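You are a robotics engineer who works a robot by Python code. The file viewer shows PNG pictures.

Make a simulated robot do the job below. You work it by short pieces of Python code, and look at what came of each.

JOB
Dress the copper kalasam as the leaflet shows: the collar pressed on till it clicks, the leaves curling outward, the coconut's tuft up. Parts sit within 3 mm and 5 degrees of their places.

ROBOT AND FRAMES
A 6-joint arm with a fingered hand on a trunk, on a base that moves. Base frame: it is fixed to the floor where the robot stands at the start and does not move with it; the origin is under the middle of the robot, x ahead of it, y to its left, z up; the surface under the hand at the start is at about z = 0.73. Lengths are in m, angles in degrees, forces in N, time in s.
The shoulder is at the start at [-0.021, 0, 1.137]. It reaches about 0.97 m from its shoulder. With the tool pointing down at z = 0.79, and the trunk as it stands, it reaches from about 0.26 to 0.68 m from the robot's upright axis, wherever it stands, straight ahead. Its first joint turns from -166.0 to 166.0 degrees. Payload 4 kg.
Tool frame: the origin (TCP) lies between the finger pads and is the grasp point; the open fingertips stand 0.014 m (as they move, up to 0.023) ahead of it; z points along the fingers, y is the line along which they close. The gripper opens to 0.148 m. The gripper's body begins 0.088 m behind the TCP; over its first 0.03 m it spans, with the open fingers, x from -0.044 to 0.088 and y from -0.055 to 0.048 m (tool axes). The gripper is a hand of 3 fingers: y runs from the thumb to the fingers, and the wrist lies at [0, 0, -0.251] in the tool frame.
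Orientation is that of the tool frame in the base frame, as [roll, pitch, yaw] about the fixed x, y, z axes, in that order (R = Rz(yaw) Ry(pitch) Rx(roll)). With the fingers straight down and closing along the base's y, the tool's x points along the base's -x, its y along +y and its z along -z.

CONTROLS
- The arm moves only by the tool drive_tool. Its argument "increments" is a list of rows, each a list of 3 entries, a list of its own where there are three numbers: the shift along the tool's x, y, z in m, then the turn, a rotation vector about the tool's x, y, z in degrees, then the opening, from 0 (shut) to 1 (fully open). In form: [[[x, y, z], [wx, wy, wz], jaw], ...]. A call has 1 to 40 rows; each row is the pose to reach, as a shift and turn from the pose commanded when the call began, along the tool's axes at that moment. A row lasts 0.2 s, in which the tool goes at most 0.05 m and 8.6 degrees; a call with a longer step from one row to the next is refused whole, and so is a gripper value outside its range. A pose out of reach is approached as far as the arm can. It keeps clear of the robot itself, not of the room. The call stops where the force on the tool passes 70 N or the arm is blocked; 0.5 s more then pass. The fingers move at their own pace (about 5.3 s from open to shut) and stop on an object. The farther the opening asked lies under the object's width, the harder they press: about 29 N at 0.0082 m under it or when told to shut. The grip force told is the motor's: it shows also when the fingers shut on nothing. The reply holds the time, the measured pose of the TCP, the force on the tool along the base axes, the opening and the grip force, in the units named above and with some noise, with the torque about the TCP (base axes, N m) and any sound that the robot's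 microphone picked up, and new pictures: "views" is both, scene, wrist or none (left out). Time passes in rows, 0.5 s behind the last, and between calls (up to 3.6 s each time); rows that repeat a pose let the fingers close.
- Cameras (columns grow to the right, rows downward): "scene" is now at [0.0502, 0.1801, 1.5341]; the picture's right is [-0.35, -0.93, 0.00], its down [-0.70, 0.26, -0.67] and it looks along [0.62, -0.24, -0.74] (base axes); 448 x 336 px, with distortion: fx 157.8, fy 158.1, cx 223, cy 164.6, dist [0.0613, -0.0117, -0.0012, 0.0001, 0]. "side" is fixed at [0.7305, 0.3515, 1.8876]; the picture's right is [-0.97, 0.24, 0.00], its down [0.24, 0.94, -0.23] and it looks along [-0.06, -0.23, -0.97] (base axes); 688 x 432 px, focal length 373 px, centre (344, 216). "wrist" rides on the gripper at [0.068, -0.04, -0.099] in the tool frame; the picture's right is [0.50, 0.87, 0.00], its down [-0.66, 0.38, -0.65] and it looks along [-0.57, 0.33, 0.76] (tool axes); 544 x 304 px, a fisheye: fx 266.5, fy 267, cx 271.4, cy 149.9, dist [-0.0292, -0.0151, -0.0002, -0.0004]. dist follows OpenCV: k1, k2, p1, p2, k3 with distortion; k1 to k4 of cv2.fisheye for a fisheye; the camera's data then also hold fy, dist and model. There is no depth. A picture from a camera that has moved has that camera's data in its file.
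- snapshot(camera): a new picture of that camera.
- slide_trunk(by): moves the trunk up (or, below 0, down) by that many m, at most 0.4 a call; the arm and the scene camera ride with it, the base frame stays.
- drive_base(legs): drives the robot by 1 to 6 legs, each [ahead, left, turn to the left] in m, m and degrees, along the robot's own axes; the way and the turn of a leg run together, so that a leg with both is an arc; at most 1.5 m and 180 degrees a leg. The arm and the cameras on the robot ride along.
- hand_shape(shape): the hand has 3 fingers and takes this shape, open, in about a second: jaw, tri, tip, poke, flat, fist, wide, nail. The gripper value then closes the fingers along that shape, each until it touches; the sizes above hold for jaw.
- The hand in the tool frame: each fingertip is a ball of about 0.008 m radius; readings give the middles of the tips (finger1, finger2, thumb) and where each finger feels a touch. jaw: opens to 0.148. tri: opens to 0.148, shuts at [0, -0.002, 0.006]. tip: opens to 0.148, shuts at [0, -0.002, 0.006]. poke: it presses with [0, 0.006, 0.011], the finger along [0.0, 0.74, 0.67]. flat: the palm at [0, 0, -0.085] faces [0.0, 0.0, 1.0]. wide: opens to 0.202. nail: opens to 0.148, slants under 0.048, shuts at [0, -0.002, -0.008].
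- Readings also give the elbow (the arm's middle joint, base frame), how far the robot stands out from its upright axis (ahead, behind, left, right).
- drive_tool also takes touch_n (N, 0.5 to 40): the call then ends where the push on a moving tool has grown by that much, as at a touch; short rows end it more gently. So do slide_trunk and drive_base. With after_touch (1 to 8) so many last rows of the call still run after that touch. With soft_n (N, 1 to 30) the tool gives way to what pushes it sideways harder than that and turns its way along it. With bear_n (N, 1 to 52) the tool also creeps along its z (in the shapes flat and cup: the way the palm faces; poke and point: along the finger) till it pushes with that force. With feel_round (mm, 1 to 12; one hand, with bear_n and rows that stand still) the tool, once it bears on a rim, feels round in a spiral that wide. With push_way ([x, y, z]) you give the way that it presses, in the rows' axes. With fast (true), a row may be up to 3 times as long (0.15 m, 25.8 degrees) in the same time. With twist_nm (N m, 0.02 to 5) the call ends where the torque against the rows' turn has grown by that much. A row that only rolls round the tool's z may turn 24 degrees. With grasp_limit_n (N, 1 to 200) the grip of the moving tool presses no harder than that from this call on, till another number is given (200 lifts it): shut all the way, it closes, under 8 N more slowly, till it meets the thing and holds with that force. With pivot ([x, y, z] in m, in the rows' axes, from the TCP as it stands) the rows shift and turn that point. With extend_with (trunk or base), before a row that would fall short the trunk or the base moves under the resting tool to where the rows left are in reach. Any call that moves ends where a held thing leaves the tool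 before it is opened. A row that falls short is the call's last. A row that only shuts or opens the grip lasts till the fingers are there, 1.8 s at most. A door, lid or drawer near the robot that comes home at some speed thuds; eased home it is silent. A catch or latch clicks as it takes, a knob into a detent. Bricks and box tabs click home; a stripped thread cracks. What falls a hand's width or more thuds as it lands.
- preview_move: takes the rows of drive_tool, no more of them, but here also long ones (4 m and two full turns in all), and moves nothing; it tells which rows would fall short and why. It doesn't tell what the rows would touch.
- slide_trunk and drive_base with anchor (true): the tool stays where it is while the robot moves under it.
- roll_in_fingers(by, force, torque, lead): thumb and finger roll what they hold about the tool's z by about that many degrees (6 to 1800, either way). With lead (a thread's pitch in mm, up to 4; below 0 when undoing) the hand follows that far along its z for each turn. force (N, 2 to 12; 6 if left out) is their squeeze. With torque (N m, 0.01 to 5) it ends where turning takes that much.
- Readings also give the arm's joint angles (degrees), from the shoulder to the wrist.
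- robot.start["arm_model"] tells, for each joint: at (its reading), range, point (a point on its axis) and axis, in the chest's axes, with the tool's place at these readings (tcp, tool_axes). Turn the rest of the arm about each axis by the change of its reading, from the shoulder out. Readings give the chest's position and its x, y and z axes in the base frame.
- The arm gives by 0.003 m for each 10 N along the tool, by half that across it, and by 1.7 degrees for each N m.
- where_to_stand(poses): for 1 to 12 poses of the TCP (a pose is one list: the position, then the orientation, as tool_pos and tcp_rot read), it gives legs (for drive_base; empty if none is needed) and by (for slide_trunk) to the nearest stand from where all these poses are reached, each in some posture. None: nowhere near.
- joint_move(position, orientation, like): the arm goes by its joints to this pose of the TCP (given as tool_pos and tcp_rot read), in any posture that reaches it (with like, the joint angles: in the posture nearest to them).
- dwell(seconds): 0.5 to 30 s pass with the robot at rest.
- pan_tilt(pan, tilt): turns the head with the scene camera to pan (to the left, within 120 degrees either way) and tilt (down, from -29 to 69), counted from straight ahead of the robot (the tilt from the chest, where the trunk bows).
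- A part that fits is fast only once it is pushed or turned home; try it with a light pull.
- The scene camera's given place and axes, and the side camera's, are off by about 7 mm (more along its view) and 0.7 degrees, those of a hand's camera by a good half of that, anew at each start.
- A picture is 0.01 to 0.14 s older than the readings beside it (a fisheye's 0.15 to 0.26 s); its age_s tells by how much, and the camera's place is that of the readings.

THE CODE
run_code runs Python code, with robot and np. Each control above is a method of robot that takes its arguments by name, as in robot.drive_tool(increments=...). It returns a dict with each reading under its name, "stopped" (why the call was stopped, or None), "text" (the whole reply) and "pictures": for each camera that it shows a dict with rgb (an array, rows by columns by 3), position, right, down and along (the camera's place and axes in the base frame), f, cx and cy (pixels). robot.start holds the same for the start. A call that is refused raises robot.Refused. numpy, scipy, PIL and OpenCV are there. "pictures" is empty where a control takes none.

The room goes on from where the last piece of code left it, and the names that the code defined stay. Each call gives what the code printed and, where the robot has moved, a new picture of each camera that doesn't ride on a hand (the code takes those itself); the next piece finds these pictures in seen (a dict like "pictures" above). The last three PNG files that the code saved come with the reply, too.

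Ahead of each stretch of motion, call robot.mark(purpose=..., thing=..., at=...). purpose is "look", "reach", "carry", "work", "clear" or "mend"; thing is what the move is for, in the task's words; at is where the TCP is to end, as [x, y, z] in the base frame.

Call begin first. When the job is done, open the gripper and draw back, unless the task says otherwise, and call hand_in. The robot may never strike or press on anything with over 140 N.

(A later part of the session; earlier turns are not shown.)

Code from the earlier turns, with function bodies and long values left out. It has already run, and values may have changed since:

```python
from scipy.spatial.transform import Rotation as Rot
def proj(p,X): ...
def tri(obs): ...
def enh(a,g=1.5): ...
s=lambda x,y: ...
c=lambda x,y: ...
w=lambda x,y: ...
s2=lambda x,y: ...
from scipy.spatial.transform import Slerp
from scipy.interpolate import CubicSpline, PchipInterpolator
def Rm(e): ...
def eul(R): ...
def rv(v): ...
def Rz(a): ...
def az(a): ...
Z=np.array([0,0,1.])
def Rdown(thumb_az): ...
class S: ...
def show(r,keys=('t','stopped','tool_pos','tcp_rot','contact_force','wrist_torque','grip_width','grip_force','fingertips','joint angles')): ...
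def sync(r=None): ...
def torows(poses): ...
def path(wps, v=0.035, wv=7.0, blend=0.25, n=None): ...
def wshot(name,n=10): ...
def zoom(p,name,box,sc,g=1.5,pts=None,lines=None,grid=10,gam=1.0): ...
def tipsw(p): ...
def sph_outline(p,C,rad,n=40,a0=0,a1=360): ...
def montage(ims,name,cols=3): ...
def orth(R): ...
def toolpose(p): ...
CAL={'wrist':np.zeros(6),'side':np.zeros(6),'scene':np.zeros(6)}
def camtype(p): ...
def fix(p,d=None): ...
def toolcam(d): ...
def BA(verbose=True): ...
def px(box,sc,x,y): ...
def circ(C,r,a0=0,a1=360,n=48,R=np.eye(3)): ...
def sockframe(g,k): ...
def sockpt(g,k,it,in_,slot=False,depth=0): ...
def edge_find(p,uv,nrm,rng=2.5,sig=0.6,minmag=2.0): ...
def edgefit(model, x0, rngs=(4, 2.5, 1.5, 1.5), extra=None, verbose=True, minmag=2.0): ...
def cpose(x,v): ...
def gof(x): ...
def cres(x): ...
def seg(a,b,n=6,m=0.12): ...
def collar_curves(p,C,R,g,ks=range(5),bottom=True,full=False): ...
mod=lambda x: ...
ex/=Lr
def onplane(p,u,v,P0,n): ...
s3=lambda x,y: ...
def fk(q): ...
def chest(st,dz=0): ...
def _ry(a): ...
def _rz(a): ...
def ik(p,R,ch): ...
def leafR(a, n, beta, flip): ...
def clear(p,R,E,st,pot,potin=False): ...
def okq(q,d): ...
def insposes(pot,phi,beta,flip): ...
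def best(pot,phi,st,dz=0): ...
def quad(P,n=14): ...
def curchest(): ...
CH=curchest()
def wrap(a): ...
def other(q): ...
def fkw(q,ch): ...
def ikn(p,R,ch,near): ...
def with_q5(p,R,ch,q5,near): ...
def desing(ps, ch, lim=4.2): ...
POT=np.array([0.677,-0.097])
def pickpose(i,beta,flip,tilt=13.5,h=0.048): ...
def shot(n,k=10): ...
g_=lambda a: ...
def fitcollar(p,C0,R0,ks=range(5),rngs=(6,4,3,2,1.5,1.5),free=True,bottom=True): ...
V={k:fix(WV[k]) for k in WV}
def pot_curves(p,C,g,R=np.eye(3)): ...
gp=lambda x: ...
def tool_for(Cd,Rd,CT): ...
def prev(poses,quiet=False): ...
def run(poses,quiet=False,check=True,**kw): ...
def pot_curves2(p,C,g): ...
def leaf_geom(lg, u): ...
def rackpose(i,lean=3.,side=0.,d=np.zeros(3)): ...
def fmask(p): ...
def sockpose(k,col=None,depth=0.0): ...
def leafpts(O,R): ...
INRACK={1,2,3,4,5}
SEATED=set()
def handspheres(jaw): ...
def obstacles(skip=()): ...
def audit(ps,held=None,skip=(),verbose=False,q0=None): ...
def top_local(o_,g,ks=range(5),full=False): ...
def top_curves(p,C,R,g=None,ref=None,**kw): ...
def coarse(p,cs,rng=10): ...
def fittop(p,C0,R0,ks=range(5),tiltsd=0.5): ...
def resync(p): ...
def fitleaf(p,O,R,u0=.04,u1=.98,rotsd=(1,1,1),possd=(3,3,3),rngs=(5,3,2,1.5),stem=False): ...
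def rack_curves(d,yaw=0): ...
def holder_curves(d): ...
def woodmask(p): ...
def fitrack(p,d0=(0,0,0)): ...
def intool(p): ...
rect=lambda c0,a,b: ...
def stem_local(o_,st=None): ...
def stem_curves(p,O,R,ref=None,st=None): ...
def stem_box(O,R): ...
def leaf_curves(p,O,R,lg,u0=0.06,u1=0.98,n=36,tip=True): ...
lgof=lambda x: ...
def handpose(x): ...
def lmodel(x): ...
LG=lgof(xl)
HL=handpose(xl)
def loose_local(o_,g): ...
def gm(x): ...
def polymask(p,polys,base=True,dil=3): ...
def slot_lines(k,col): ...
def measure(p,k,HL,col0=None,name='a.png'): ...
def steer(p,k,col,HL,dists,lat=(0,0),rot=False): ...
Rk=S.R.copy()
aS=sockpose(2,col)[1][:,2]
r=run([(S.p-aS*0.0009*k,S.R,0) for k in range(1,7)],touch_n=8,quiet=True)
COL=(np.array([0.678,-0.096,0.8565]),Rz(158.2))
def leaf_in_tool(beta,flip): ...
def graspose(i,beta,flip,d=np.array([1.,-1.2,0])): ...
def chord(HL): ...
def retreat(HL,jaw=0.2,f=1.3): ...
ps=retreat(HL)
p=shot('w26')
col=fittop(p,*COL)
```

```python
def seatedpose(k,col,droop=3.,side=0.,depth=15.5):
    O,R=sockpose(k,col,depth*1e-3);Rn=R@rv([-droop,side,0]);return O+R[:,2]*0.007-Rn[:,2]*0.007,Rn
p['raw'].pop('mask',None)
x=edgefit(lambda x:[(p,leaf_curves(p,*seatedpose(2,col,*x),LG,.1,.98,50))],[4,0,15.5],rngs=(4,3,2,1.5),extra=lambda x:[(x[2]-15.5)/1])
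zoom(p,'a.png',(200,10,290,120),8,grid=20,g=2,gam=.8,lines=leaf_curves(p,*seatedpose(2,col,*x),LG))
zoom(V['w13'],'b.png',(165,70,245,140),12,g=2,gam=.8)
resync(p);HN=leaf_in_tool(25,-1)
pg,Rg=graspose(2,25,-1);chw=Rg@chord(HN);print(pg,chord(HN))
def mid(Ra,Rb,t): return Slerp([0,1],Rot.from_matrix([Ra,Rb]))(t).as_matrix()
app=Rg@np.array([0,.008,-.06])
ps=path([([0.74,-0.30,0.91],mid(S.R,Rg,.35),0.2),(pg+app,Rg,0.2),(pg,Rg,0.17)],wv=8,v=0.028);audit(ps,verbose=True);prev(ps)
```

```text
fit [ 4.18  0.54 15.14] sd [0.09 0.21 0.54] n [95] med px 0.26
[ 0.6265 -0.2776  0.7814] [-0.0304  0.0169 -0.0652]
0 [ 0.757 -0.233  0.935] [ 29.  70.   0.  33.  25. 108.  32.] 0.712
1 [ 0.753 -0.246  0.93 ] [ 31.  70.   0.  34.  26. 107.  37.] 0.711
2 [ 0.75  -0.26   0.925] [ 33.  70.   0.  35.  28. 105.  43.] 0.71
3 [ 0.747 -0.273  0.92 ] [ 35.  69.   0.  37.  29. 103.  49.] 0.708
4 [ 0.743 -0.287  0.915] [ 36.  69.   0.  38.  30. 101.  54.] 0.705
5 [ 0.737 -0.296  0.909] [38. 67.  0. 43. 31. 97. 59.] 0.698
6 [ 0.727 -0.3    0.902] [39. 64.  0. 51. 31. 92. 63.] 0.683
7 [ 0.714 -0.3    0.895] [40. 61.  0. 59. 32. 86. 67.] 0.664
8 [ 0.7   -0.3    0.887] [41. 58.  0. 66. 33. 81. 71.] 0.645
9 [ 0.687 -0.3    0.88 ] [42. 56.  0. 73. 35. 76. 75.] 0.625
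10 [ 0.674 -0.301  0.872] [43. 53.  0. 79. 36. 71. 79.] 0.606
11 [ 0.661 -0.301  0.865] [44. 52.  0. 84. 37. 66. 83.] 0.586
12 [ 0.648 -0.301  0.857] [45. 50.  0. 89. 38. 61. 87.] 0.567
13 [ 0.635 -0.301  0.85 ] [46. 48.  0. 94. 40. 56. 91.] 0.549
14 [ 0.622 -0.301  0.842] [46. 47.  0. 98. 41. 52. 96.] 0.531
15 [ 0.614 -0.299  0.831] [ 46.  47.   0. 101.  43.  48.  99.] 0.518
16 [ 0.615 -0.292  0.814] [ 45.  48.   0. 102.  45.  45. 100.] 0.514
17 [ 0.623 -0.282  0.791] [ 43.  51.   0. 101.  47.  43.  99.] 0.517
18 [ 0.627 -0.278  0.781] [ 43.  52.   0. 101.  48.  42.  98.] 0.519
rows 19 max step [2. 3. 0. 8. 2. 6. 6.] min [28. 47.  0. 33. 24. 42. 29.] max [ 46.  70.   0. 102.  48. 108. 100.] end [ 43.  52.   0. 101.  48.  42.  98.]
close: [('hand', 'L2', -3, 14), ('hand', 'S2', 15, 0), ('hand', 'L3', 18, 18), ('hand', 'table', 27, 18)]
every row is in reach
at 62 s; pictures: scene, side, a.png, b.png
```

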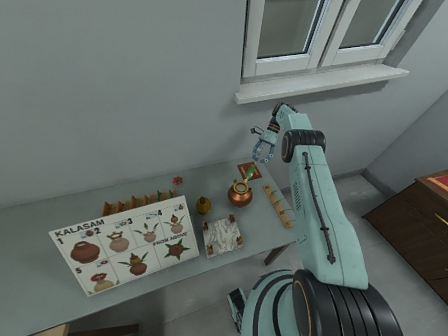

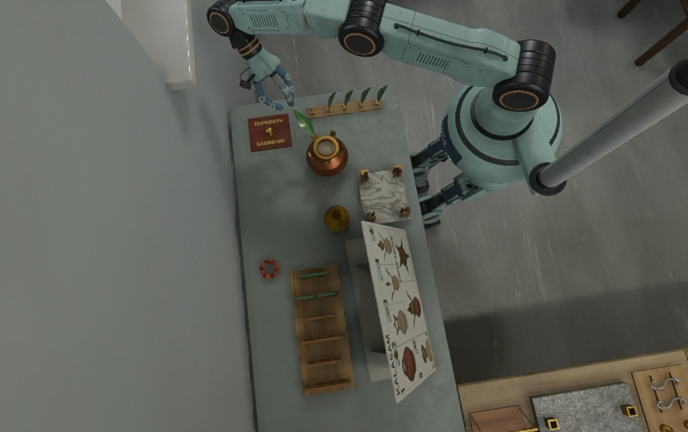

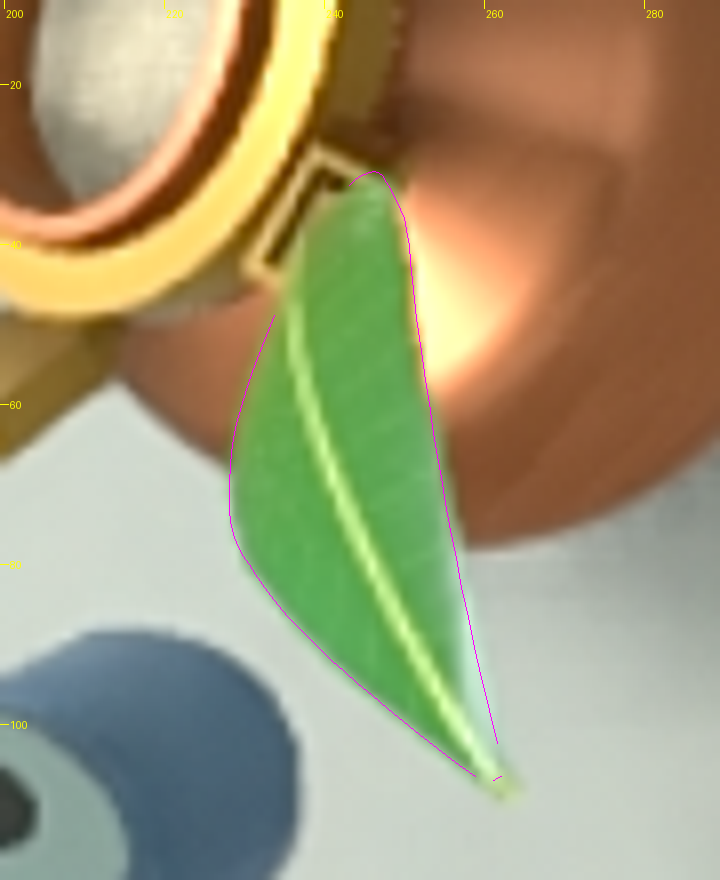

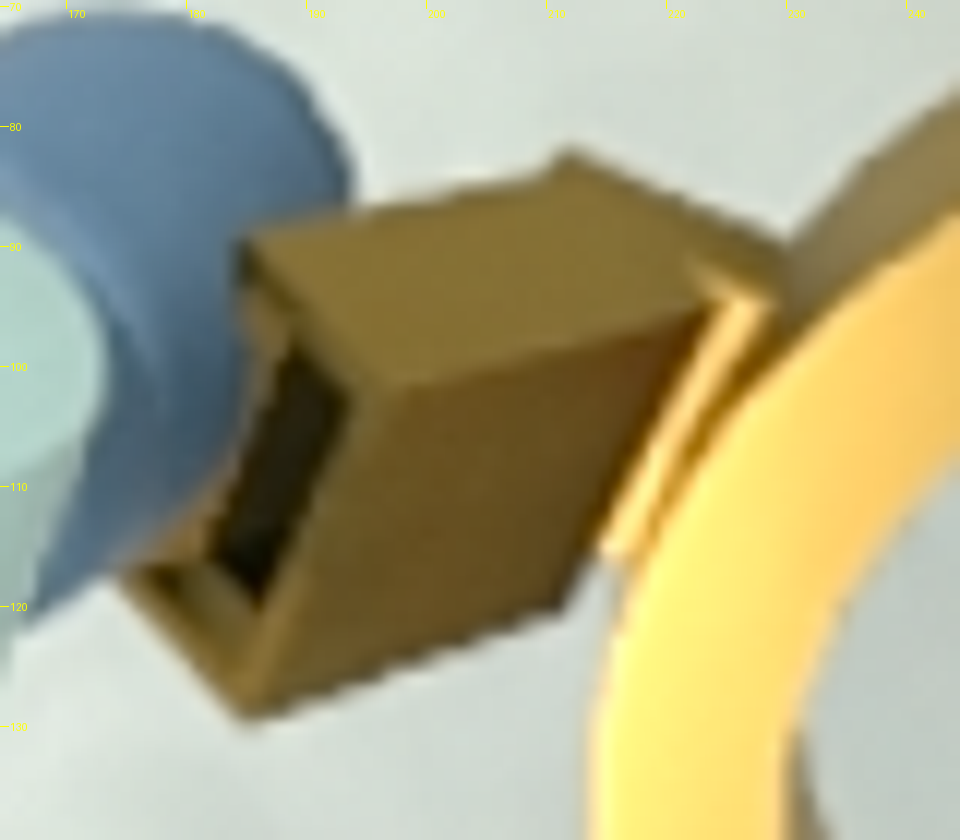

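```python
_obst=obstacles
def obstacles(skip=()):
    O=_obst(skip)
    for k in SEATED:
        if 'S%d'%k in O: P_=leafpts(*seatedpose(k,COL,4.2));O['S%d'%k]=np.c_[P_,np.full(len(P_),.0012)]
    for i in INRACK:
        if 'L%d'%i in O: P_=leafpts(*rackpose(i,5.7,0,np.array([1.,-1.2,0])));O['L%d'%i]=np.c_[P_,np.full(len(P_),.0012)]
    return O
def dense(ps,m=4):
    out=[];a=(S.p,S.R,S.jaw)
    for b in ps:
        for t in np.arange(1,m+1)/m: out.append((a[0]+(b[0]-a[0])*t,mid(a[1],b[1],t),b[2] if np.allclose(a[0],b[0]) else a[2]+(b[2]-a[2])*t))
        a=b
    return out
sv=(S.p.copy(),S.R.copy(),S.jaw);SEATED.add(3)
for beta in(25,30,35):
    HN=leaf_in_tool(beta,-1);S.p,S.R=tool_for(*sockpose(3,depth=0.0155),HN);S.jaw=.2
    ps=path([(S.p+S.R@[0.012,.009,-.035],None,.22),(S.p+S.R@[0.035,.012,-.05],None,.22)],v=.02);print(beta);audit(dense(ps),q0=ik(S.p,S.R,CH)[0]);print(ik(*ps[-1][:2],CH)[1]);audit(ps[-1:],q0=ik(S.p,S.R,CH)[0])
SEATED.discard(3);S.p,S.R,S.jaw=sv
HN=leaf_in_tool(30,-1);pg,Rg=graspose(2,30,-1)
ps=path([([0.74,-0.30,0.91],mid(S.R,Rg,.35),0.2),(pg+Rg@[.015,.010,-.07],Rg,0.2),(pg+Rg@[0,.002,0],Rg,0.17)],wv=8,v=0.028);audit(dense(ps));prev(ps)
```

```text
25
rows 20 max step [0. 0. 0. 1. 0. 1. 0.] min [-13.  62.   0.  49. -30.  91.  -6.] max [ -8.  66.   0.  60. -28.  99.  -5.] end [-13.  66.   0.  49. -28.  99.  -5.]
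close: [('hand', 'S3', -4, 8), ('hand', 'pot', 14, 0)]
0.6869872150241525
rows 1 max step [ 5.  4.  0. 11.  2.  8.  0.] min [-13.  62.   0.  49. -30.  91.  -5.] max [ -8.  66.   0.  60. -28.  99.  -5.] end [-13.  66.   0.  49. -28.  99.  -5.]
close: [('hand', 'S3', 17, 0)]
30
rows 20 max step [0. 0. 0. 1. 0. 1. 0.] min [-15.  61.   0.  53. -34.  90.  -4.] max [-10.  65.   0.  62. -31.  97.  -3.] end [-15.  65.   0.  53. -31.  97.  -3.]
close: [('hand', 'S3', -5, 0), ('hand', 'pot', 12, 0)]
0.6781096897837012
rows 1 max step [5. 3. 0. 9. 3. 7. 0.] min [-15.  61.   0.  53. -34.  90.  -3.] max [-10.  65.   0.  62. -31.  97.  -3.] end [-15.  65.   0.  53. -31.  97.  -3.]
close: [('hand', 'S3', 20, 0)]
35
rows 20 max step [0. 0. 0. 1. 0. 1. 0.] min [-17.  61.   0.  57. -38.  89.  -1.] max [-12.  64.   0.  65. -35.  95.  -0.] end [-17.  64.   0.  57. -35.  95.  -0.]
close: [('hand', 'S3', -6, 0), ('hand', 'pot', 11, 0)]
0.6690801846407397
rows 1 max step [5. 3. 0. 8. 3. 7. 0.] min [-17.  61.   0.  57. -38.  89.  -0.] max [-12.  64.   0.  65. -35.  95.  -0.] end [-17.  64.   0.  57. -35.  95.  -0.]
close: [('hand', 'S3', 22, 0)]
rows 76 max step [1. 1. 0. 2. 1. 1. 2.] min [28. 51.  0. 32. 24. 48. 29.] max [ 49.  72.   0.  97.  48. 109. 100.] end [44. 54.  0. 97. 48. 48. 98.]
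close: [('hand', 'L2', 0, 75), ('hand', 'L3', 18, 75), ('hand', 'S2', 20, 5), ('hand', 'table', 25, 75)]
every row is in reach
at 62 s; pictures: scene, side
```

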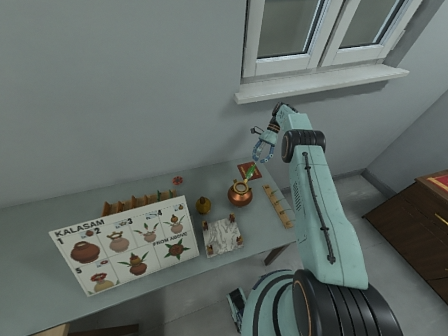

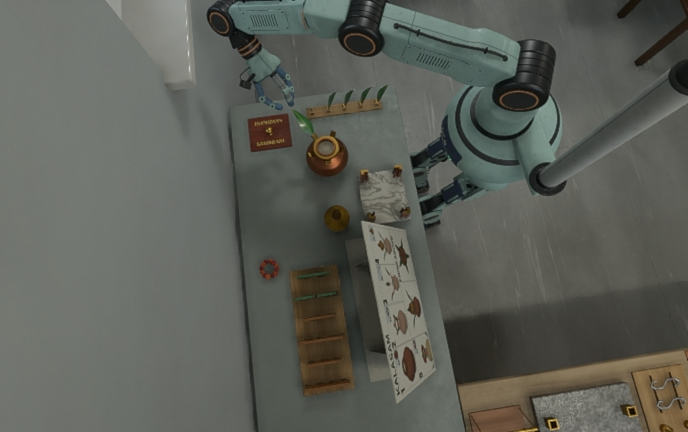

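```python
tc=toolcam(CAL['wrist'])
print('knuckle',Rz(-120)@onplane(tc,365.8,147.8,0.0105*az(-60),az(120)),Rz(-120)@onplane(tc,308.3,115,0.009*az(-60),az(120)))
sv=(S.p.copy(),S.R.copy(),S.jaw);SEATED.add(3)
HN=leaf_in_tool(14,-1);S.p,S.R=tool_for(*sockpose(3,depth=0.0155),HN);S.jaw=.36
H=handspheres(0);P_=leafpts(*HN)[[8,9,10,11,12,13,22,23,24,25,26,36,37,38,39,40]];print('tip clearance closed',(np.linalg.norm(H[:,None,:3]-P_,axis=2)-H[:,3:]).min())
ps=path([(S.p+S.R@[-0.004,-.05,-.01],None,.36)],v=.02);audit(dense(ps),q0=ik(S.p,S.R,CH)[0]);print(ik(*ps[-1][:2],CH)[1]);audit(ps[-1:],q0=ik(S.p,S.R,CH)[0])
SEATED.discard(3);S.p,S.R,S.jaw=sv
pg,Rg=graspose(2,14,-1);ch_=Rg@chord(HN)
ps=path([([0.73,-0.285,0.925],mid(S.R,Rg,.35),0.22),(pg+ch_*1.3,Rg,0.22),(pg+ch_*.5+ex*.003,Rg,0.2),(pg,Rg,0.17)],wv=8,v=0.028);audit(dense(ps));prev(ps)
```

```text
knuckle [-0.0105 -0.0395 -0.0408] [-0.009  -0.0244 -0.0114]
tip clearance closed 0.005665349825792372
rows 16 max step [0. 1. 0. 1. 0. 0. 0.] min [ -5.  54.   0.  53. -21.  92. -10.] max [ -4.  64.   0.  66. -21.  96.  -9.] end [ -4.  54.   0.  66. -21.  92.  -9.]
close: [('hand', 'S3', 5, 4), ('hand', 'pot', 20, 4), ('hand', 'S2', 38, 9)]
0.6460171019069555
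rows 1 max step [ 1.  9.  0. 13.  0.  3.  1.] min [ -5.  54.   0.  53. -21.  92. -10.] max [ -4.  64.   0.  66. -21.  96.  -9.] end [ -4.  54.   0.  66. -21.  92.  -9.]
close: [('hand', 'S3', 27, 0), ('hand', 'pot', 35, 0), ('hand', 'S2', 40, 0)]
rows 84 max step [0. 1. 0. 2. 1. 2. 1.] min [28. 34.  0. 33. 24. 28. 29.] max [ 42.  69.   0. 116.  50. 108. 103.] end [ 39.  47.   0. 108.  50.  28.  99.]
close: [('hand', 'L2', 3, 83), ('hand', 'S2', 22, 5), ('hand', 'L3', 23, 83), ('hand', 'table', 30, 83)]
every row is in reach
at 62 s; pictures: scene, side
```

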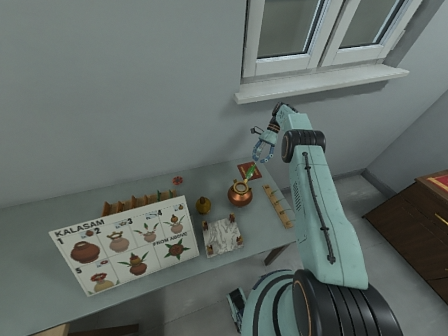

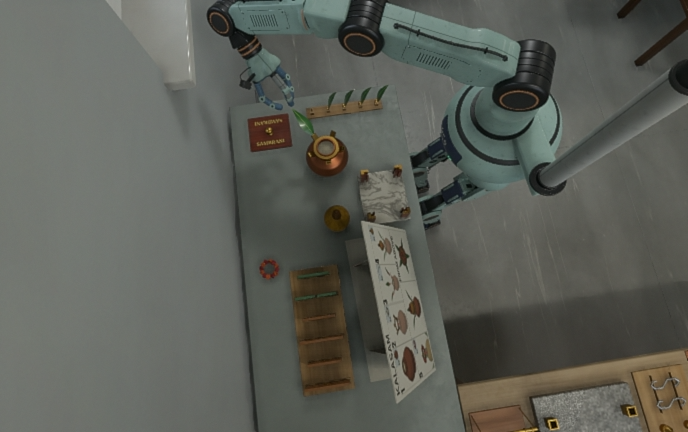

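```python
robot.mark(purpose='reach',thing='leaf',at=list(map(float,pg)))
run(ps,quiet=True);print(S.r['contact_force'],S.r['joint angles'])
def look_rack(name,i,beta,flip):
    p=shot(name);tp,tR=toolpose(p)
    d0=np.array([1.,-1.2,0]);d0=d0+coarse(p,rack_curves(d0)+leaf_curves(p,*rackpose(i,5.7,0,d0),LG,n=60),8)*1e3
    d=fitrack(p,d0);p['raw'].pop('mask',None)
    x=edgefit(lambda x:[(p,leaf_curves(p,*rackpose(i,x[3],x[4],x[:3]),LG,.06,.98,50))],[*d,5.7,0],rngs=(4,2.5,1.5),extra=lambda x:np.r_[(x[:3]-d)/.4,(x[3]-5.7)/.5,x[4]/1.])
    pg2,Rg2=tool_for(*rackpose(i,6.2,x[4],x[:3]),leaf_in_tool(beta,flip));dp=pg2-tp;print('correction',dp*1e3,'in tool',tR.T@dp*1e3)
    zoom(p,'a.png',(0,0,544,304),3,grid=20,g=2,gam=.8,lines=leaf_curves(p,*rackpose(i,x[3],x[4],x[:3]),LG)+rack_curves(d)+holder_curves(d))
    return dp,x[:3]
dp,d=look_rack('w27',2,14,-1)
```

```text
meas-cmd mm [ 0.2 -2.6 -0.7] rot [-0.   -0.2   0.24]
[0.4, -0.4, 0.2] [38.9, 47.5, 0.0, 107.5, 50.0, 28.5, 98.7]
w27 tool [ 0.6289 -0.2779  0.7803] [-169.6913   14.0089  -92.6928] -cmd [ 2.3 -1.1 -1.4] [ 0.21 -0.22  0.34]
fit [ 2.39 -2.54 -1.08  0.09] sd [0.12 0.13 0.16 0.05] n [68] med px 0.16
fit [ 2.16 -2.54 -0.86  6.05  0.05] sd [0.12 0.3  0.15 0.21 0.36] n [95] med px 0.23
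correction [-1.1635 -0.1659  0.5788] in tool [ 0.0737  1.0257 -0.8116]
at 67 s; pictures: scene, side, a.png
```

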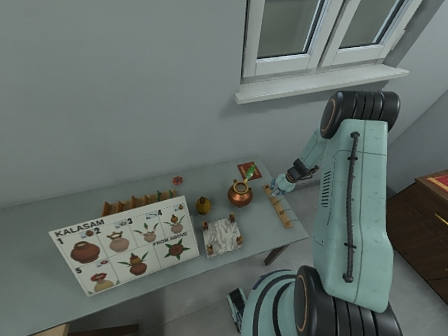

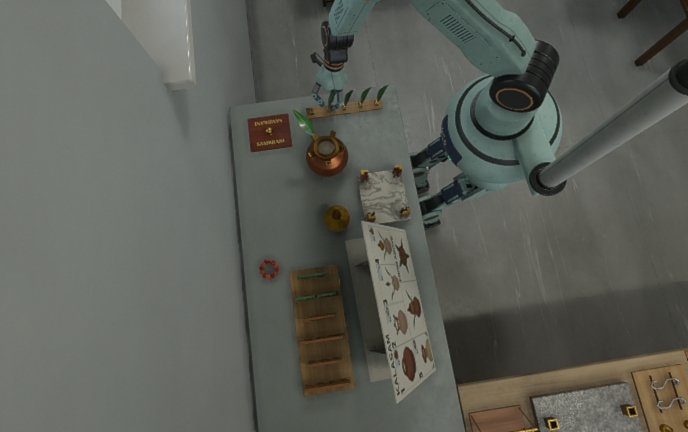

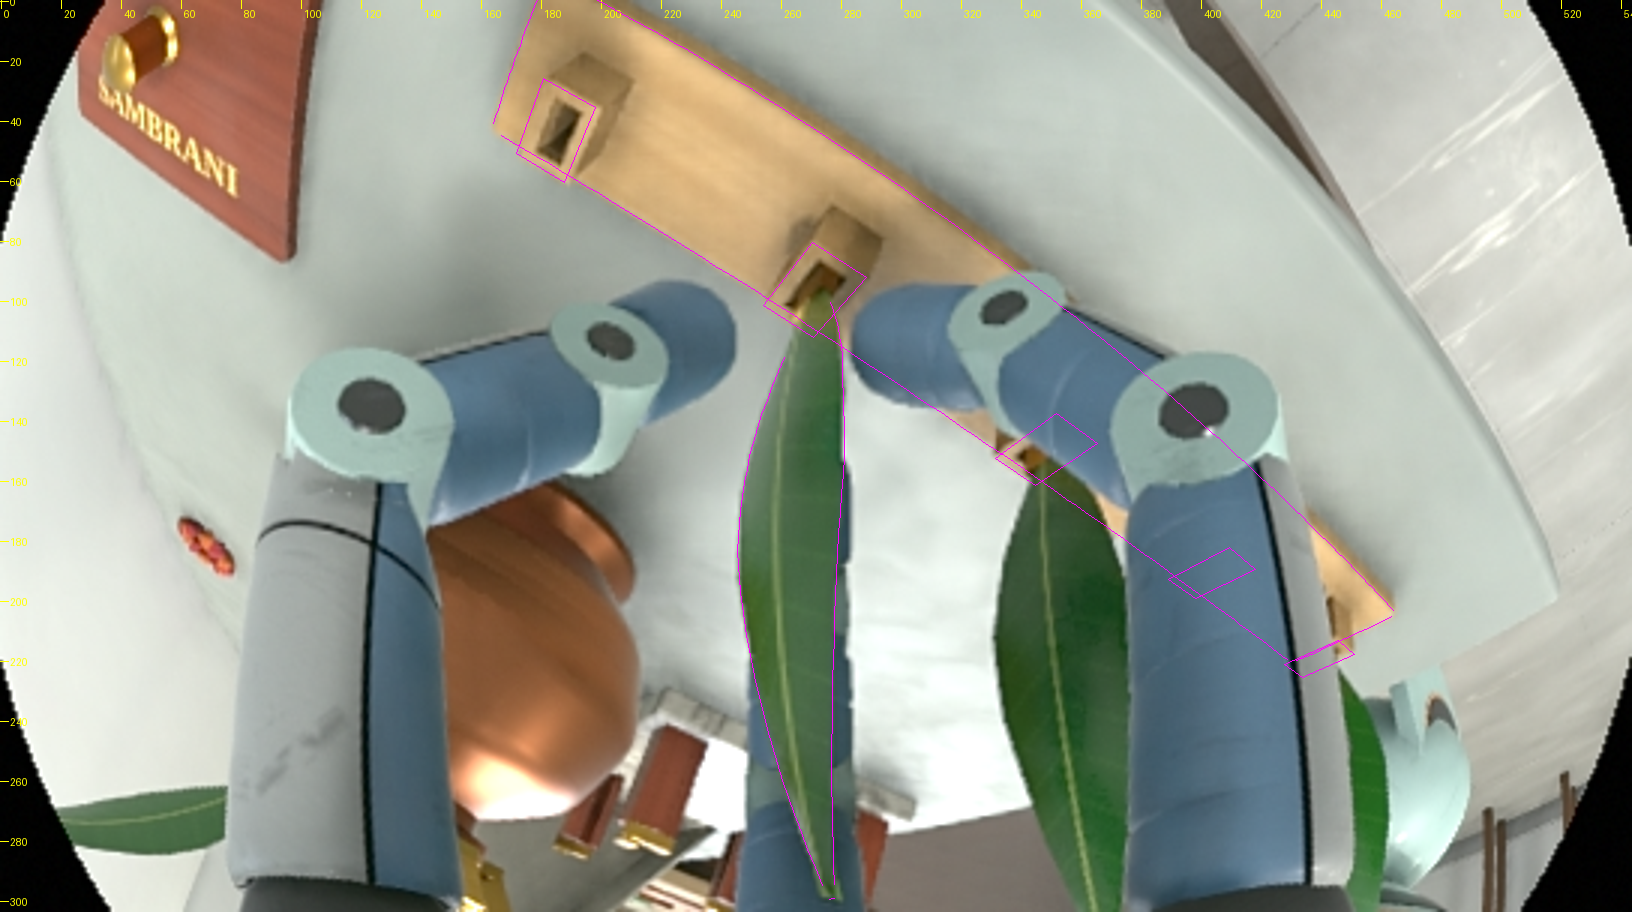

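```python
def brief(r): print({k:r.get(k) for k in('t','stopped','contact_force','grip_width','grip_force','fingertips','touch','heard','joint angles')})
def fit_inhand(p,H0,zsd=0.5,name='b.png'):
    pT=intool(p);p['raw'].pop('mask',None);c0=np.array([0,-.002,.005])
    def f(x): Rn=H0[1]@rv(x[3:6]);return c0+H0[1]@x[:3]*1e-3+Rn@H0[1].T@(H0[0]-c0),Rn
    ex_=lambda x:np.r_[x[0]/1,x[1]/.5,x[2]/zsd,x[3]/2,x[4]/1.5,x[5]/1]
    x=edgefit(lambda x:[(pT,leaf_curves(pT,*f(x),LG,.33,.98,50))],np.zeros(6),rngs=(6,4,2.5),extra=ex_,verbose=False)
    x=edgefit(lambda x:[(pT,leaf_curves(pT,*f(x),LG,.33,.98,50)+stem_curves(pT,*f(x),ref=H0))],x,rngs=(2,1.5,1.5),extra=ex_)
    H=f(x);print('tip in tool',H[0]*1e3,'axis',H[1][:,2]);u,v=proj(pT,H[0])[0].astype(int)
    montage([zoom(pT,None,(u-20,v-18,u+20,v+27),20,grid=5,g=2,gam=.8,lines=stem_box(*H)),zoom(pT,None,(170,70,340,304),4,grid=20,g=2.3,gam=.8,lines=leaf_curves(pT,*H,LG))],name,2)
    return H
def pinch_and_draw(n1,n2,i,k,beta,flip,dp,d,hs=(.003,.008,.015,.026,.04)):
    p1=S.p+dp*.7;brief(run([(p1,S.R,S.jaw-.02),(p1,S.R,0.0)],quiet=True))
    p=shot(n1);d=fitrack(p,d);tp,tR=toolpose(p);O,R=rackpose(i,6.2,0,d);H0=(tR.T@(O-tp),tR.T@R);print('expected',H0[0]*1e3,leaf_in_tool(beta,flip)[0]*1e3)
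    assert S.r['grip_force']>20
    robot.mark(purpose='carry',thing='leaf',at=list(map(float,tool_for(*sockpose(k,depth=0.0155),H0)[0])))
    up=rackpose(i,3.0)[1][:,2];brief(run([(S.p+up*h,S.R,0.0) for h in hs],quiet=True));INRACK.discard(i)
    p=shot(n2);resync(p);return fit_inhand(p,H0)
HL=pinch_and_draw('w28','w29',2,3,14,-1,dp,d)
pp,Rp=tool_for(*sockpose(3,depth=-0.012),HL);aS=sockpose(3)[1][:,2]
ps=path([([0.635,-0.22,0.93],mid(S.R,Rp,.25),0),([0.70,-0.11,0.97],mid(S.R,Rp,.65),0),(pp+aS*0.018+Z*0.008,Rp,0),(pp,Rp,0)],wv=8.2)
audit(ps,held=HL,verbose=True);prev(ps)
```

```text
meas-cmd mm [ 0.1  0.1 -1.9] rot [-0.   -0.2   0.24]
{'t': 68.5, 'stopped': None, 'contact_force': [-0.6, 0.1, -0.2], 'grip_width': 0.0047, 'grip_force': 29.1, 'fingertips': [[0.0041, 0.0052, 0.0037], [-0.0051, 0.0053, 0.0039], [0.0002, -0.0075, 0.0054]], 'touch': [None, None, [0.0004, -0.003, 0.0051]], 'heard': None, 'joint angles': [39.0, 47.4, 0.0, 107.8, 50.3, 28.4, 98.4]}
w28 tool [ 0.6271 -0.2781  0.7811] [-169.7144   13.7723  -92.7697] -cmd [ 1.4 -1.3 -1. ] [-0.03 -0.18  0.27]
fit [ 1.22 -3.14 -0.02 -0.1 ] sd [0.13 0.12 0.15 0.04] n [75] med px 0.12
expected [ 9.6452  0.4423 41.1041] [ 9.193   0.1    41.8712]
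meas-cmd mm [ 0.9 -0.1 -2.4] rot [-0.11 -0.29  0.22]
{'t': 70.0, 'stopped': None, 'contact_force': [1.0, 0.1, 0.1], 'grip_width': 0.0046, 'grip_force': 28.8, 'fingertips': [[0.0041, 0.0052, 0.0037], [-0.0051, 0.0053, 0.0039], [0.0002, -0.0075, 0.0054]], 'touch': [None, None, [0.0004, -0.0026, 0.0054]], 'heard': None, 'joint angles': [39.4, 41.8, 0.0, 110.1, 45.9, 30.7, 103.1]}
w29 tool [ 0.6249 -0.2779  0.8201] [-169.738    13.7981  -92.7865] -cmd [ 1.3 -1.3 -2. ] [-0.   -0.16  0.26]
fit [ 2.86  0.32  2.39 -0.53  3.37 -1.06] sd [0.4  0.19 0.31 0.36 0.61 0.29] n [127] med px 0.15
tip in tool [ 8.4063  0.2761 38.8522] axis [-0.2985 -0.0574 -0.9527]
0 [ 0.626 -0.272  0.831] [ 38.  40.   0. 112.  47.  28. 106.] 0.465
1 [ 0.628 -0.261  0.853] [ 36.  35.   0. 117.  50.  24. 112.] 0.441
2 [ 0.63  -0.249  0.875] [ 33.  30.   0. 121.  50.  19. 122.] 0.421
3 [ 0.632 -0.238  0.896] [ 30.  25.   0. 124.  45.  15. 137.] 0.405
4 [ 0.634 -0.226  0.918] [ 27.  21.   0. 126.  28.  12. 164.] 0.393
5 [ 0.639 -0.214  0.932] [ 22.  19.   0. 127. 179. -11.  23.] 0.388
6 [ 0.647 -0.2    0.937] [ 17.  18.   0. 127. 151. -13.  62.] 0.39
7 [ 0.655 -0.186  0.942] [ 12.  19.   0. 126. 138. -18.  86.] 0.397
8 [ 0.663 -0.173  0.947] [  8.  19.   0. 123. 133. -25. 100.] 0.409
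9 [ 0.671 -0.159  0.952] [  4.  21.   0. 120. 133. -31. 110.] 0.425
10 [ 0.679 -0.146  0.957] [  0.  23.   0. 116. 134. -39. 118.] 0.445
11 [ 0.687 -0.132  0.962] [ -3.  25.   0. 112. 137. -46. 125.] 0.468
12 [ 0.695 -0.118  0.967] [ -5.  28.   0. 107. 139. -53. 131.] 0.492
13 [ 0.704 -0.108  0.967] [ -7.  31.   0. 101. 141. -59. 136.] 0.518
14 [ 0.714 -0.102  0.961] [ -7.  35.   0.  94. 144. -65. 141.] 0.545
15 [ 0.724 -0.096  0.955] [ -8.  40.   0.  88. 146. -71. 146.] 0.573
16 [ 0.734 -0.09   0.949] [ -8.  44.   0.  80. 148. -77. 151.] 0.6
17 [ 0.744 -0.084  0.942] [ -8.  49.   0.  72. 150. -83. 156.] 0.626
18 [ 0.754 -0.079  0.936] [ -7.  54.   0.  64. 153. -90. 160.] 0.652
19 [ 0.764 -0.073  0.93 ] [ -7.  60.   0.  53. 155. -97. 165.] 0.677
20 [ 0.766 -0.07   0.915] [  -6.   64.    0.   48.  156. -100.  168.] 0.689
21 [ 0.76  -0.072  0.903] [ -6.  64.   0.  51. 156. -98. 169.] 0.684
rows 22 max step [  5.   6.   0.  10. 151.  22. 141.] min [  -8.   18.    0.   48.   28. -100.   23.] max [ 39.  64.   0. 127. 179.  31. 169.] end [ -6.  64.   0.  51. 156. -98. 169.]
close: [('held', 'pot', 7, 21), ('hand', 'pot', 34, 21)]
would fall short: row 6, 7, 8, 9, 10, 11, 12, 13, 14, 15, 16, 17, 18, 19, 20, 21, 22 (row 6: joint 6 at its end (1 is at the shoulder); short by 0.012 m and 5.0 degrees; another posture of the arm reaches the last pose; with extend_with the robot looks for a place from which the rows are in reach)
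at 70 s; pictures: scene, side, b.png
```

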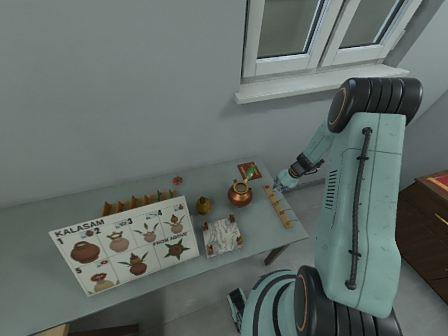

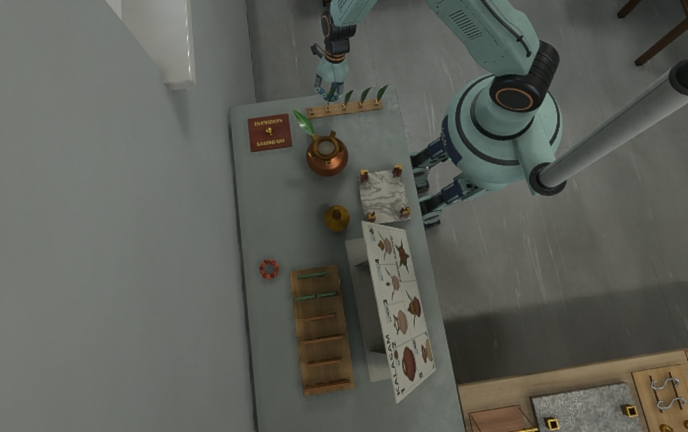

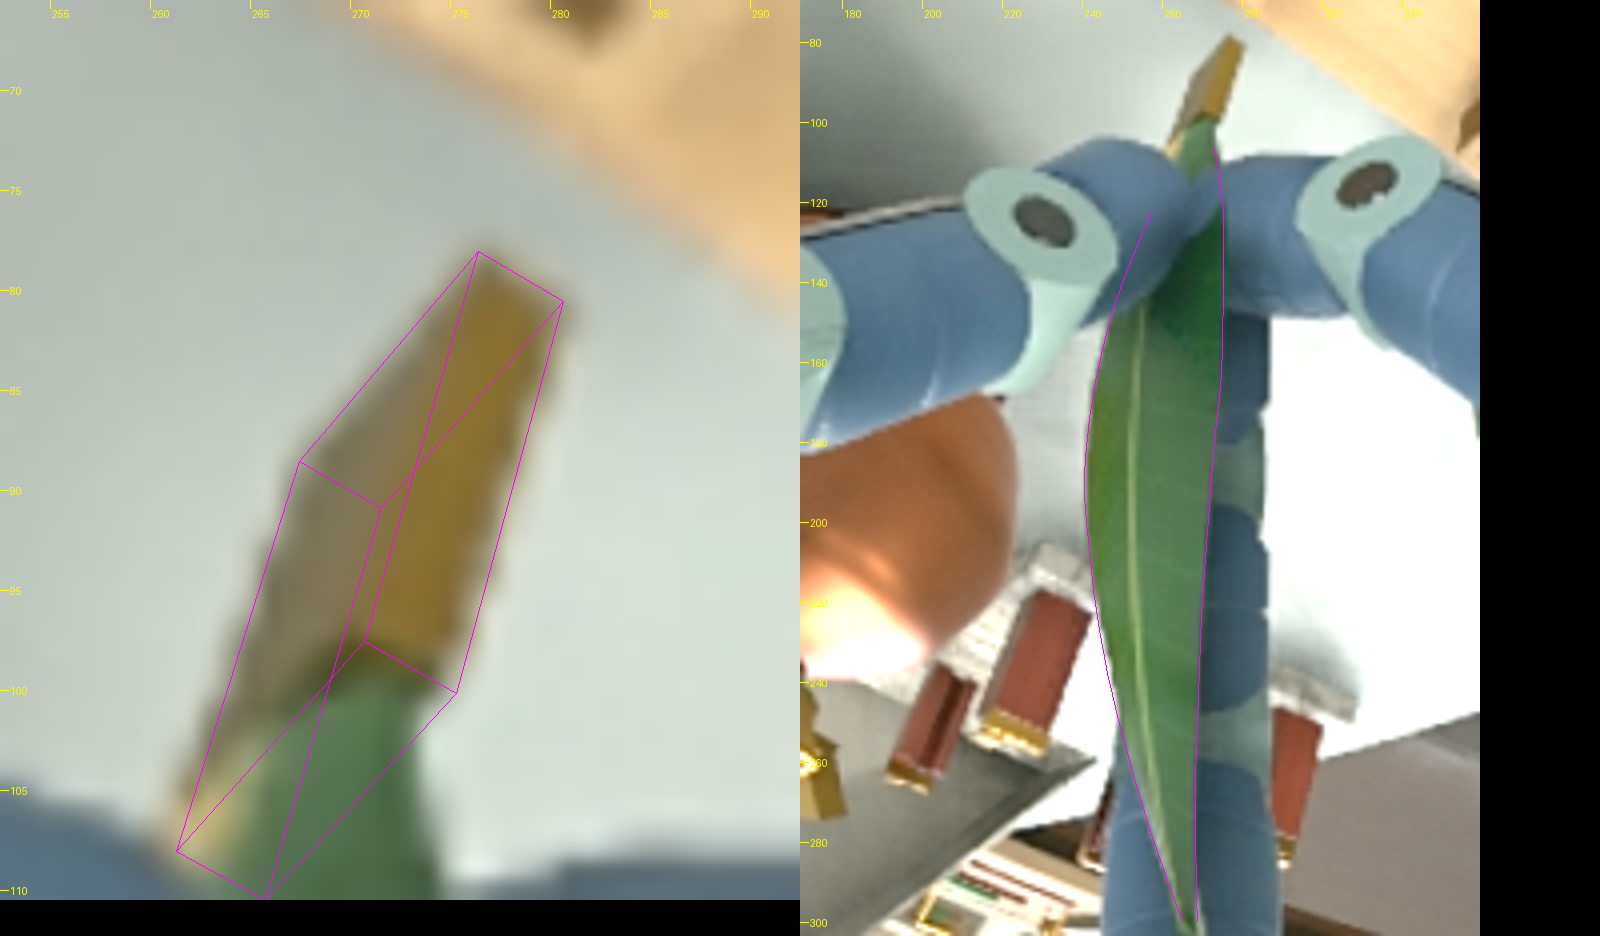

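```python
def jR(qa,qb,t): return fkw(qa+(qb-qa)*t,curchest())[1]
def jpath(via,goal,Rgoal,jaw,tail=(),branch=1,tw=None,v=0.035,wv=8.2,head=()):
    # positions through via points, orientation from even motion of the joints
    ch=curchest();p0,R0=(head[-1][0],head[-1][1]) if head else (S.p,S.R)
    qa=ikn(p0,R0,ch,np.array(S.r['joint angles']));qb=ikn(goal,Rgoal,ch,branch)
    P_=np.array([p0,*via,goal]);tw=tw or np.linspace(0,1,len(P_));f=PchipInterpolator(tw,P_) if len(P_)>2 else (lambda t:P_[0]+(P_[1]-P_[0])*t)
    wps=[(f(t),jR(qa,qb,t) if t<1 else Rgoal,S.jaw+(jaw-S.jaw)*t) for t in np.linspace(0,1,9)[1:]]
    return path(list(head)+wps+list(tail),v=v,wv=wv)
ps=jpath([[0.65,-0.19,0.95],[0.72,-0.105,0.965]],pp+aS*0.016+Z*0.006,Rp,0,tail=[(pp,Rp,0)])
audit(ps,held=HL,verbose=True);audit(dense(ps),held=HL);prev(ps)
```

```text
0 [ 0.626 -0.273  0.829] [ 39.  41.   0. 110.  44.  33. 102.] 0.478
1 [ 0.627 -0.264  0.847] [ 39.  39.   0. 109.  40.  36.  98.] 0.48
2 [ 0.628 -0.255  0.865] [ 38.  37.   0. 109.  37.  40.  94.] 0.483
3 [ 0.63  -0.246  0.883] [ 37.  36.   0. 108.  34.  43.  90.] 0.486
4 [ 0.633 -0.237  0.898] [ 36.  34.   0. 107.  31.  47.  87.] 0.492
5 [ 0.636 -0.228  0.911] [ 35.  34.   0. 105.  29.  50.  82.] 0.499
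6 [ 0.639 -0.219  0.925] [ 33.  33.   0. 103.  26.  54.  78.] 0.506
7 [ 0.642 -0.209  0.936] [ 32.  32.   0. 102.  24.  57.  74.] 0.514
8 [ 0.646 -0.2    0.941] [ 30.  33.   0. 100.  22.  59.  70.] 0.522
9 [ 0.651 -0.19   0.947] [28. 33.  0. 98. 20. 62. 65.] 0.531
10 [ 0.655 -0.181  0.952] [26. 33.  0. 96. 18. 65. 61.] 0.539
11 [ 0.662 -0.17   0.955] [24. 34.  0. 93. 16. 67. 57.] 0.55
12 [ 0.67  -0.159  0.957] [21. 35.  0. 91. 13. 70. 53.] 0.561
13 [ 0.678 -0.149  0.96 ] [19. 37.  0. 88. 11. 72. 48.] 0.572
14 [ 0.687 -0.138  0.961] [16. 38.  0. 85.  9. 75. 44.] 0.584
15 [ 0.696 -0.129  0.963] [14. 40.  0. 81.  7. 78. 40.] 0.598
16 [ 0.706 -0.119  0.964] [12. 42.  0. 77.  4. 81. 35.] 0.611
17 [ 0.714 -0.11   0.964] [ 9. 44.  0. 73.  2. 84. 31.] 0.623
18 [ 0.722 -0.104  0.963] [ 7. 46.  0. 70. -1. 87. 26.] 0.634
19 [ 0.729 -0.097  0.962] [ 5. 48.  0. 66. -4. 90. 21.] 0.645
20 [ 0.737 -0.091  0.959] [ 3. 50.  0. 63. -7. 92. 15.] 0.654
21 [ 0.744 -0.085  0.954] [  1.  53.   0.  59. -10.  94.  10.] 0.664
22 [ 0.751 -0.08   0.948] [ -1.  55.   0.  56. -13.  96.   4.] 0.672
23 [ 0.758 -0.075  0.94 ] [ -3.  58.   0.  52. -17.  98.  -1.] 0.68
24 [ 0.764 -0.072  0.93 ] [ -5.  62.   0.  49. -21. 100.  -7.] 0.688
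25 [ 0.766 -0.07   0.915] [ -6.  64.   0.  48. -24. 100. -11.] 0.689
26 [ 0.76  -0.072  0.903] [ -6.  64.   0.  51. -24.  98. -11.] 0.684
rows 27 max step [2. 3. 0. 4. 4. 4. 6.] min [ -6.  32.   0.  48. -24.  31. -11.] max [ 39.  64.   0. 110.  46. 100. 103.] end [ -6.  64.   0.  51. -24.  98. -11.]
close: [('held', 'pot', 7, 26), ('hand', 'pot', 34, 26)]
rows 108 max step [1. 1. 0. 1. 1. 1. 1.] min [ -6.  32.   0.  48. -24.  31. -11.] max [ 39.  64.   0. 110.  46. 100. 103.] end [ -6.  64.   0.  51. -24.  98. -11.]
close: [('held', 'pot', 7, 107), ('hand', 'pot', 34, 107), ('hand', 'L3', 39, 0)]
would fall short: row 23, 24, 25, 26, 27 (row 23: joint 6 at its end (1 is at the shoulder); short by 0.005 m and 164.0 degrees; another posture of the arm reaches the last pose; with extend_with the robot looks for a place from which the rows are in reach)
at 70 s; pictures: scene, side
```

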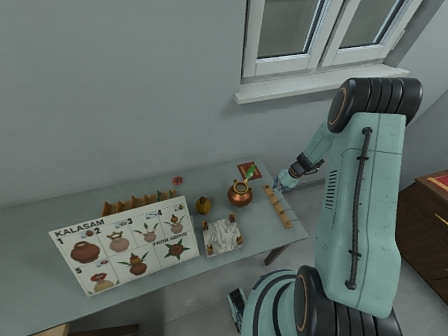

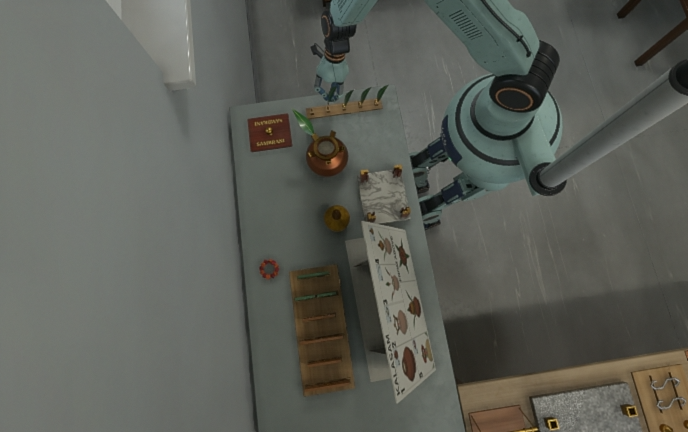

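```python
def torows(poses):
    rows=[];last=np.zeros(3)
    for p,R,j in poses:
        v=np.degrees(Rot.from_matrix(S.R.T@R).as_rotvec());n=np.linalg.norm(v)
        if n>90 and np.linalg.norm(v*(1-360/n)-last)<np.linalg.norm(v-last): v=v*(1-360/n)
        last=v;rows.append([list(map(float,S.R.T@(p-S.p))),list(map(float,v)),float(np.clip(j,0,1))])
    return rows
brief(run(ps,quiet=True))
p=shot('w30');col=measure(p,3,HL)
```

```text
meas-cmd mm [-0.3  1.2 -1.3] rot [ 0.11  0.22 -0.27]
{'t': 75.7, 'stopped': None, 'contact_force': [0.3, -0.4, 0.2], 'grip_width': 0.0046, 'grip_force': 28.9, 'fingertips': [[0.0041, 0.0052, 0.0037], [-0.0051, 0.0053, 0.0039], [-0.0002, -0.0065, 0.0048]], 'touch': [None, None, [-0.0001, -0.0032, 0.0052]], 'heard': None, 'joint angles': [-6.1, 63.4, 0.0, 50.7, -23.5, 97.7, -10.8]}
w30 tool [ 0.7606 -0.072   0.9028] [-136.9661   12.0425  116.7433] -cmd [ 0.8 -0.4 -0.4] [ 0.1   0.15 -0.11]
fit [677.95 -95.54 854.17  -0.1   -0.37   0.1 ] sd [0.19 0.5  0.48 0.21 0.25 0.15] n [130] med px 0.19
collar [677.9503 -95.5364 854.1673] [ -0.0454   0.3764 158.2966]
stem tip in socket frame (t,n,axis) mm [ 1.08 -0.51 13.64] rot [-0.45  0.38  0.04]
at 76 s; pictures: scene, side, a.png
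```

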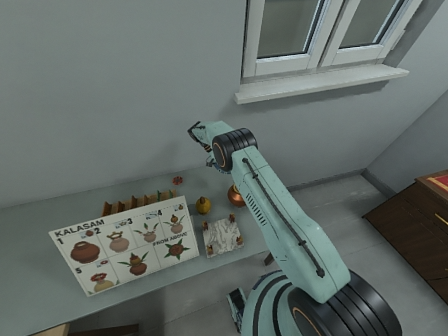

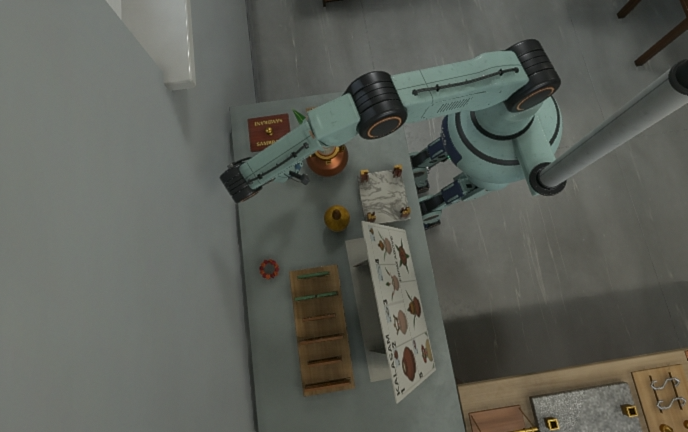

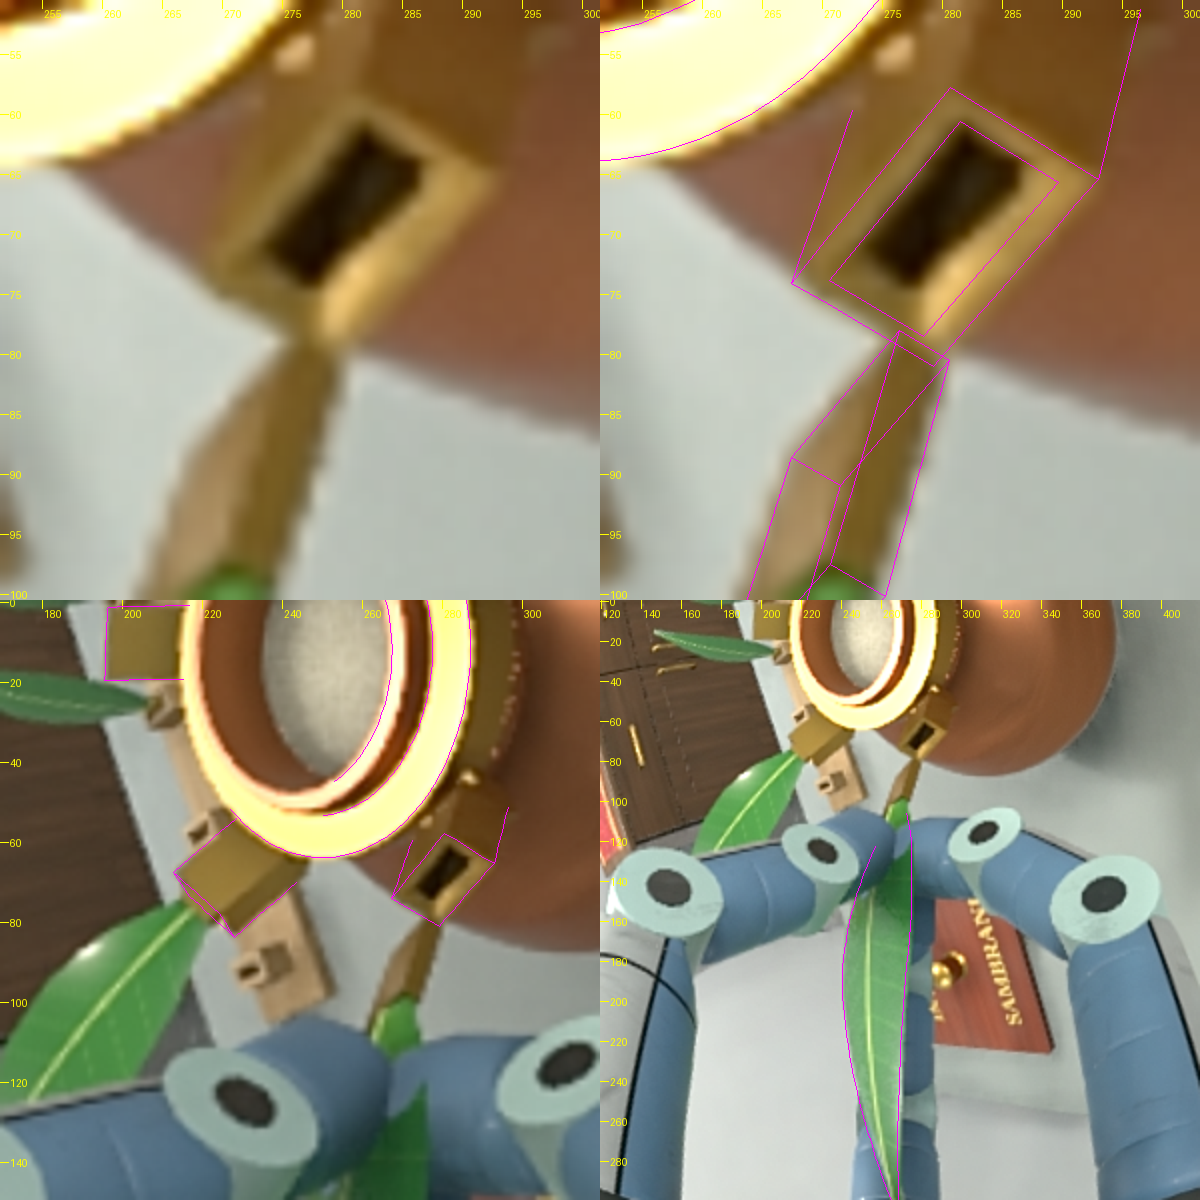

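```python
HL=fit_inhand(p,HL,zsd=.2)
brief(run(steer(p,3,col,HL,[10,6,3.5]),quiet=True))
p=shot('w31');col=measure(p,3,HL,(col[0],COL[1]))
```

```text
fit [-0.27 -0.08 -0.45 -0.06 -0.69 -0.5 ] sd [0.42 0.2  0.29 0.34 0.55 0.28] n [139] med px 0.17
tip in tool [ 8.3907  0.1605 39.3107] axis [-0.2871 -0.0561 -0.9563]
meas-cmd mm [-1.   0.  -0.4] rot [ 0.16  0.14 -0.25]
{'t': 76.6, 'stopped': None, 'contact_force': [-0.2, 0.7, -0.8], 'grip_width': 0.0046, 'grip_force': 29.0, 'fingertips': [[0.0041, 0.0052, 0.0037], [-0.0051, 0.0053, 0.0039], [-0.0002, -0.0065, 0.0048]], 'touch': [None, None, [0.0009, -0.0031, 0.0046]], 'heard': None, 'joint angles': [-6.2, 63.0, 0.0, 53.2, -23.3, 95.9, -9.9]}
w31 tool [ 0.7539 -0.0707  0.8957] [-136.9818   12.0201  116.7054] -cmd [-0.3  1.   0.5] [ 0.13  0.14 -0.15]
fit [676.83 -93.8  857.09  -0.13   0.29   0.24] sd [0.16 0.49 0.47 0.21 0.32 0.15] n [133] med px 0.21
collar [676.8261 -93.8003 857.0861] [  0.2317  -0.218  158.4398]
stem tip in socket frame (t,n,axis) mm [0.41 0.8  2.32] rot [ 0.14 -0.27 -0.67]
at 77 s; pictures: scene, side, b.png, a.png
```

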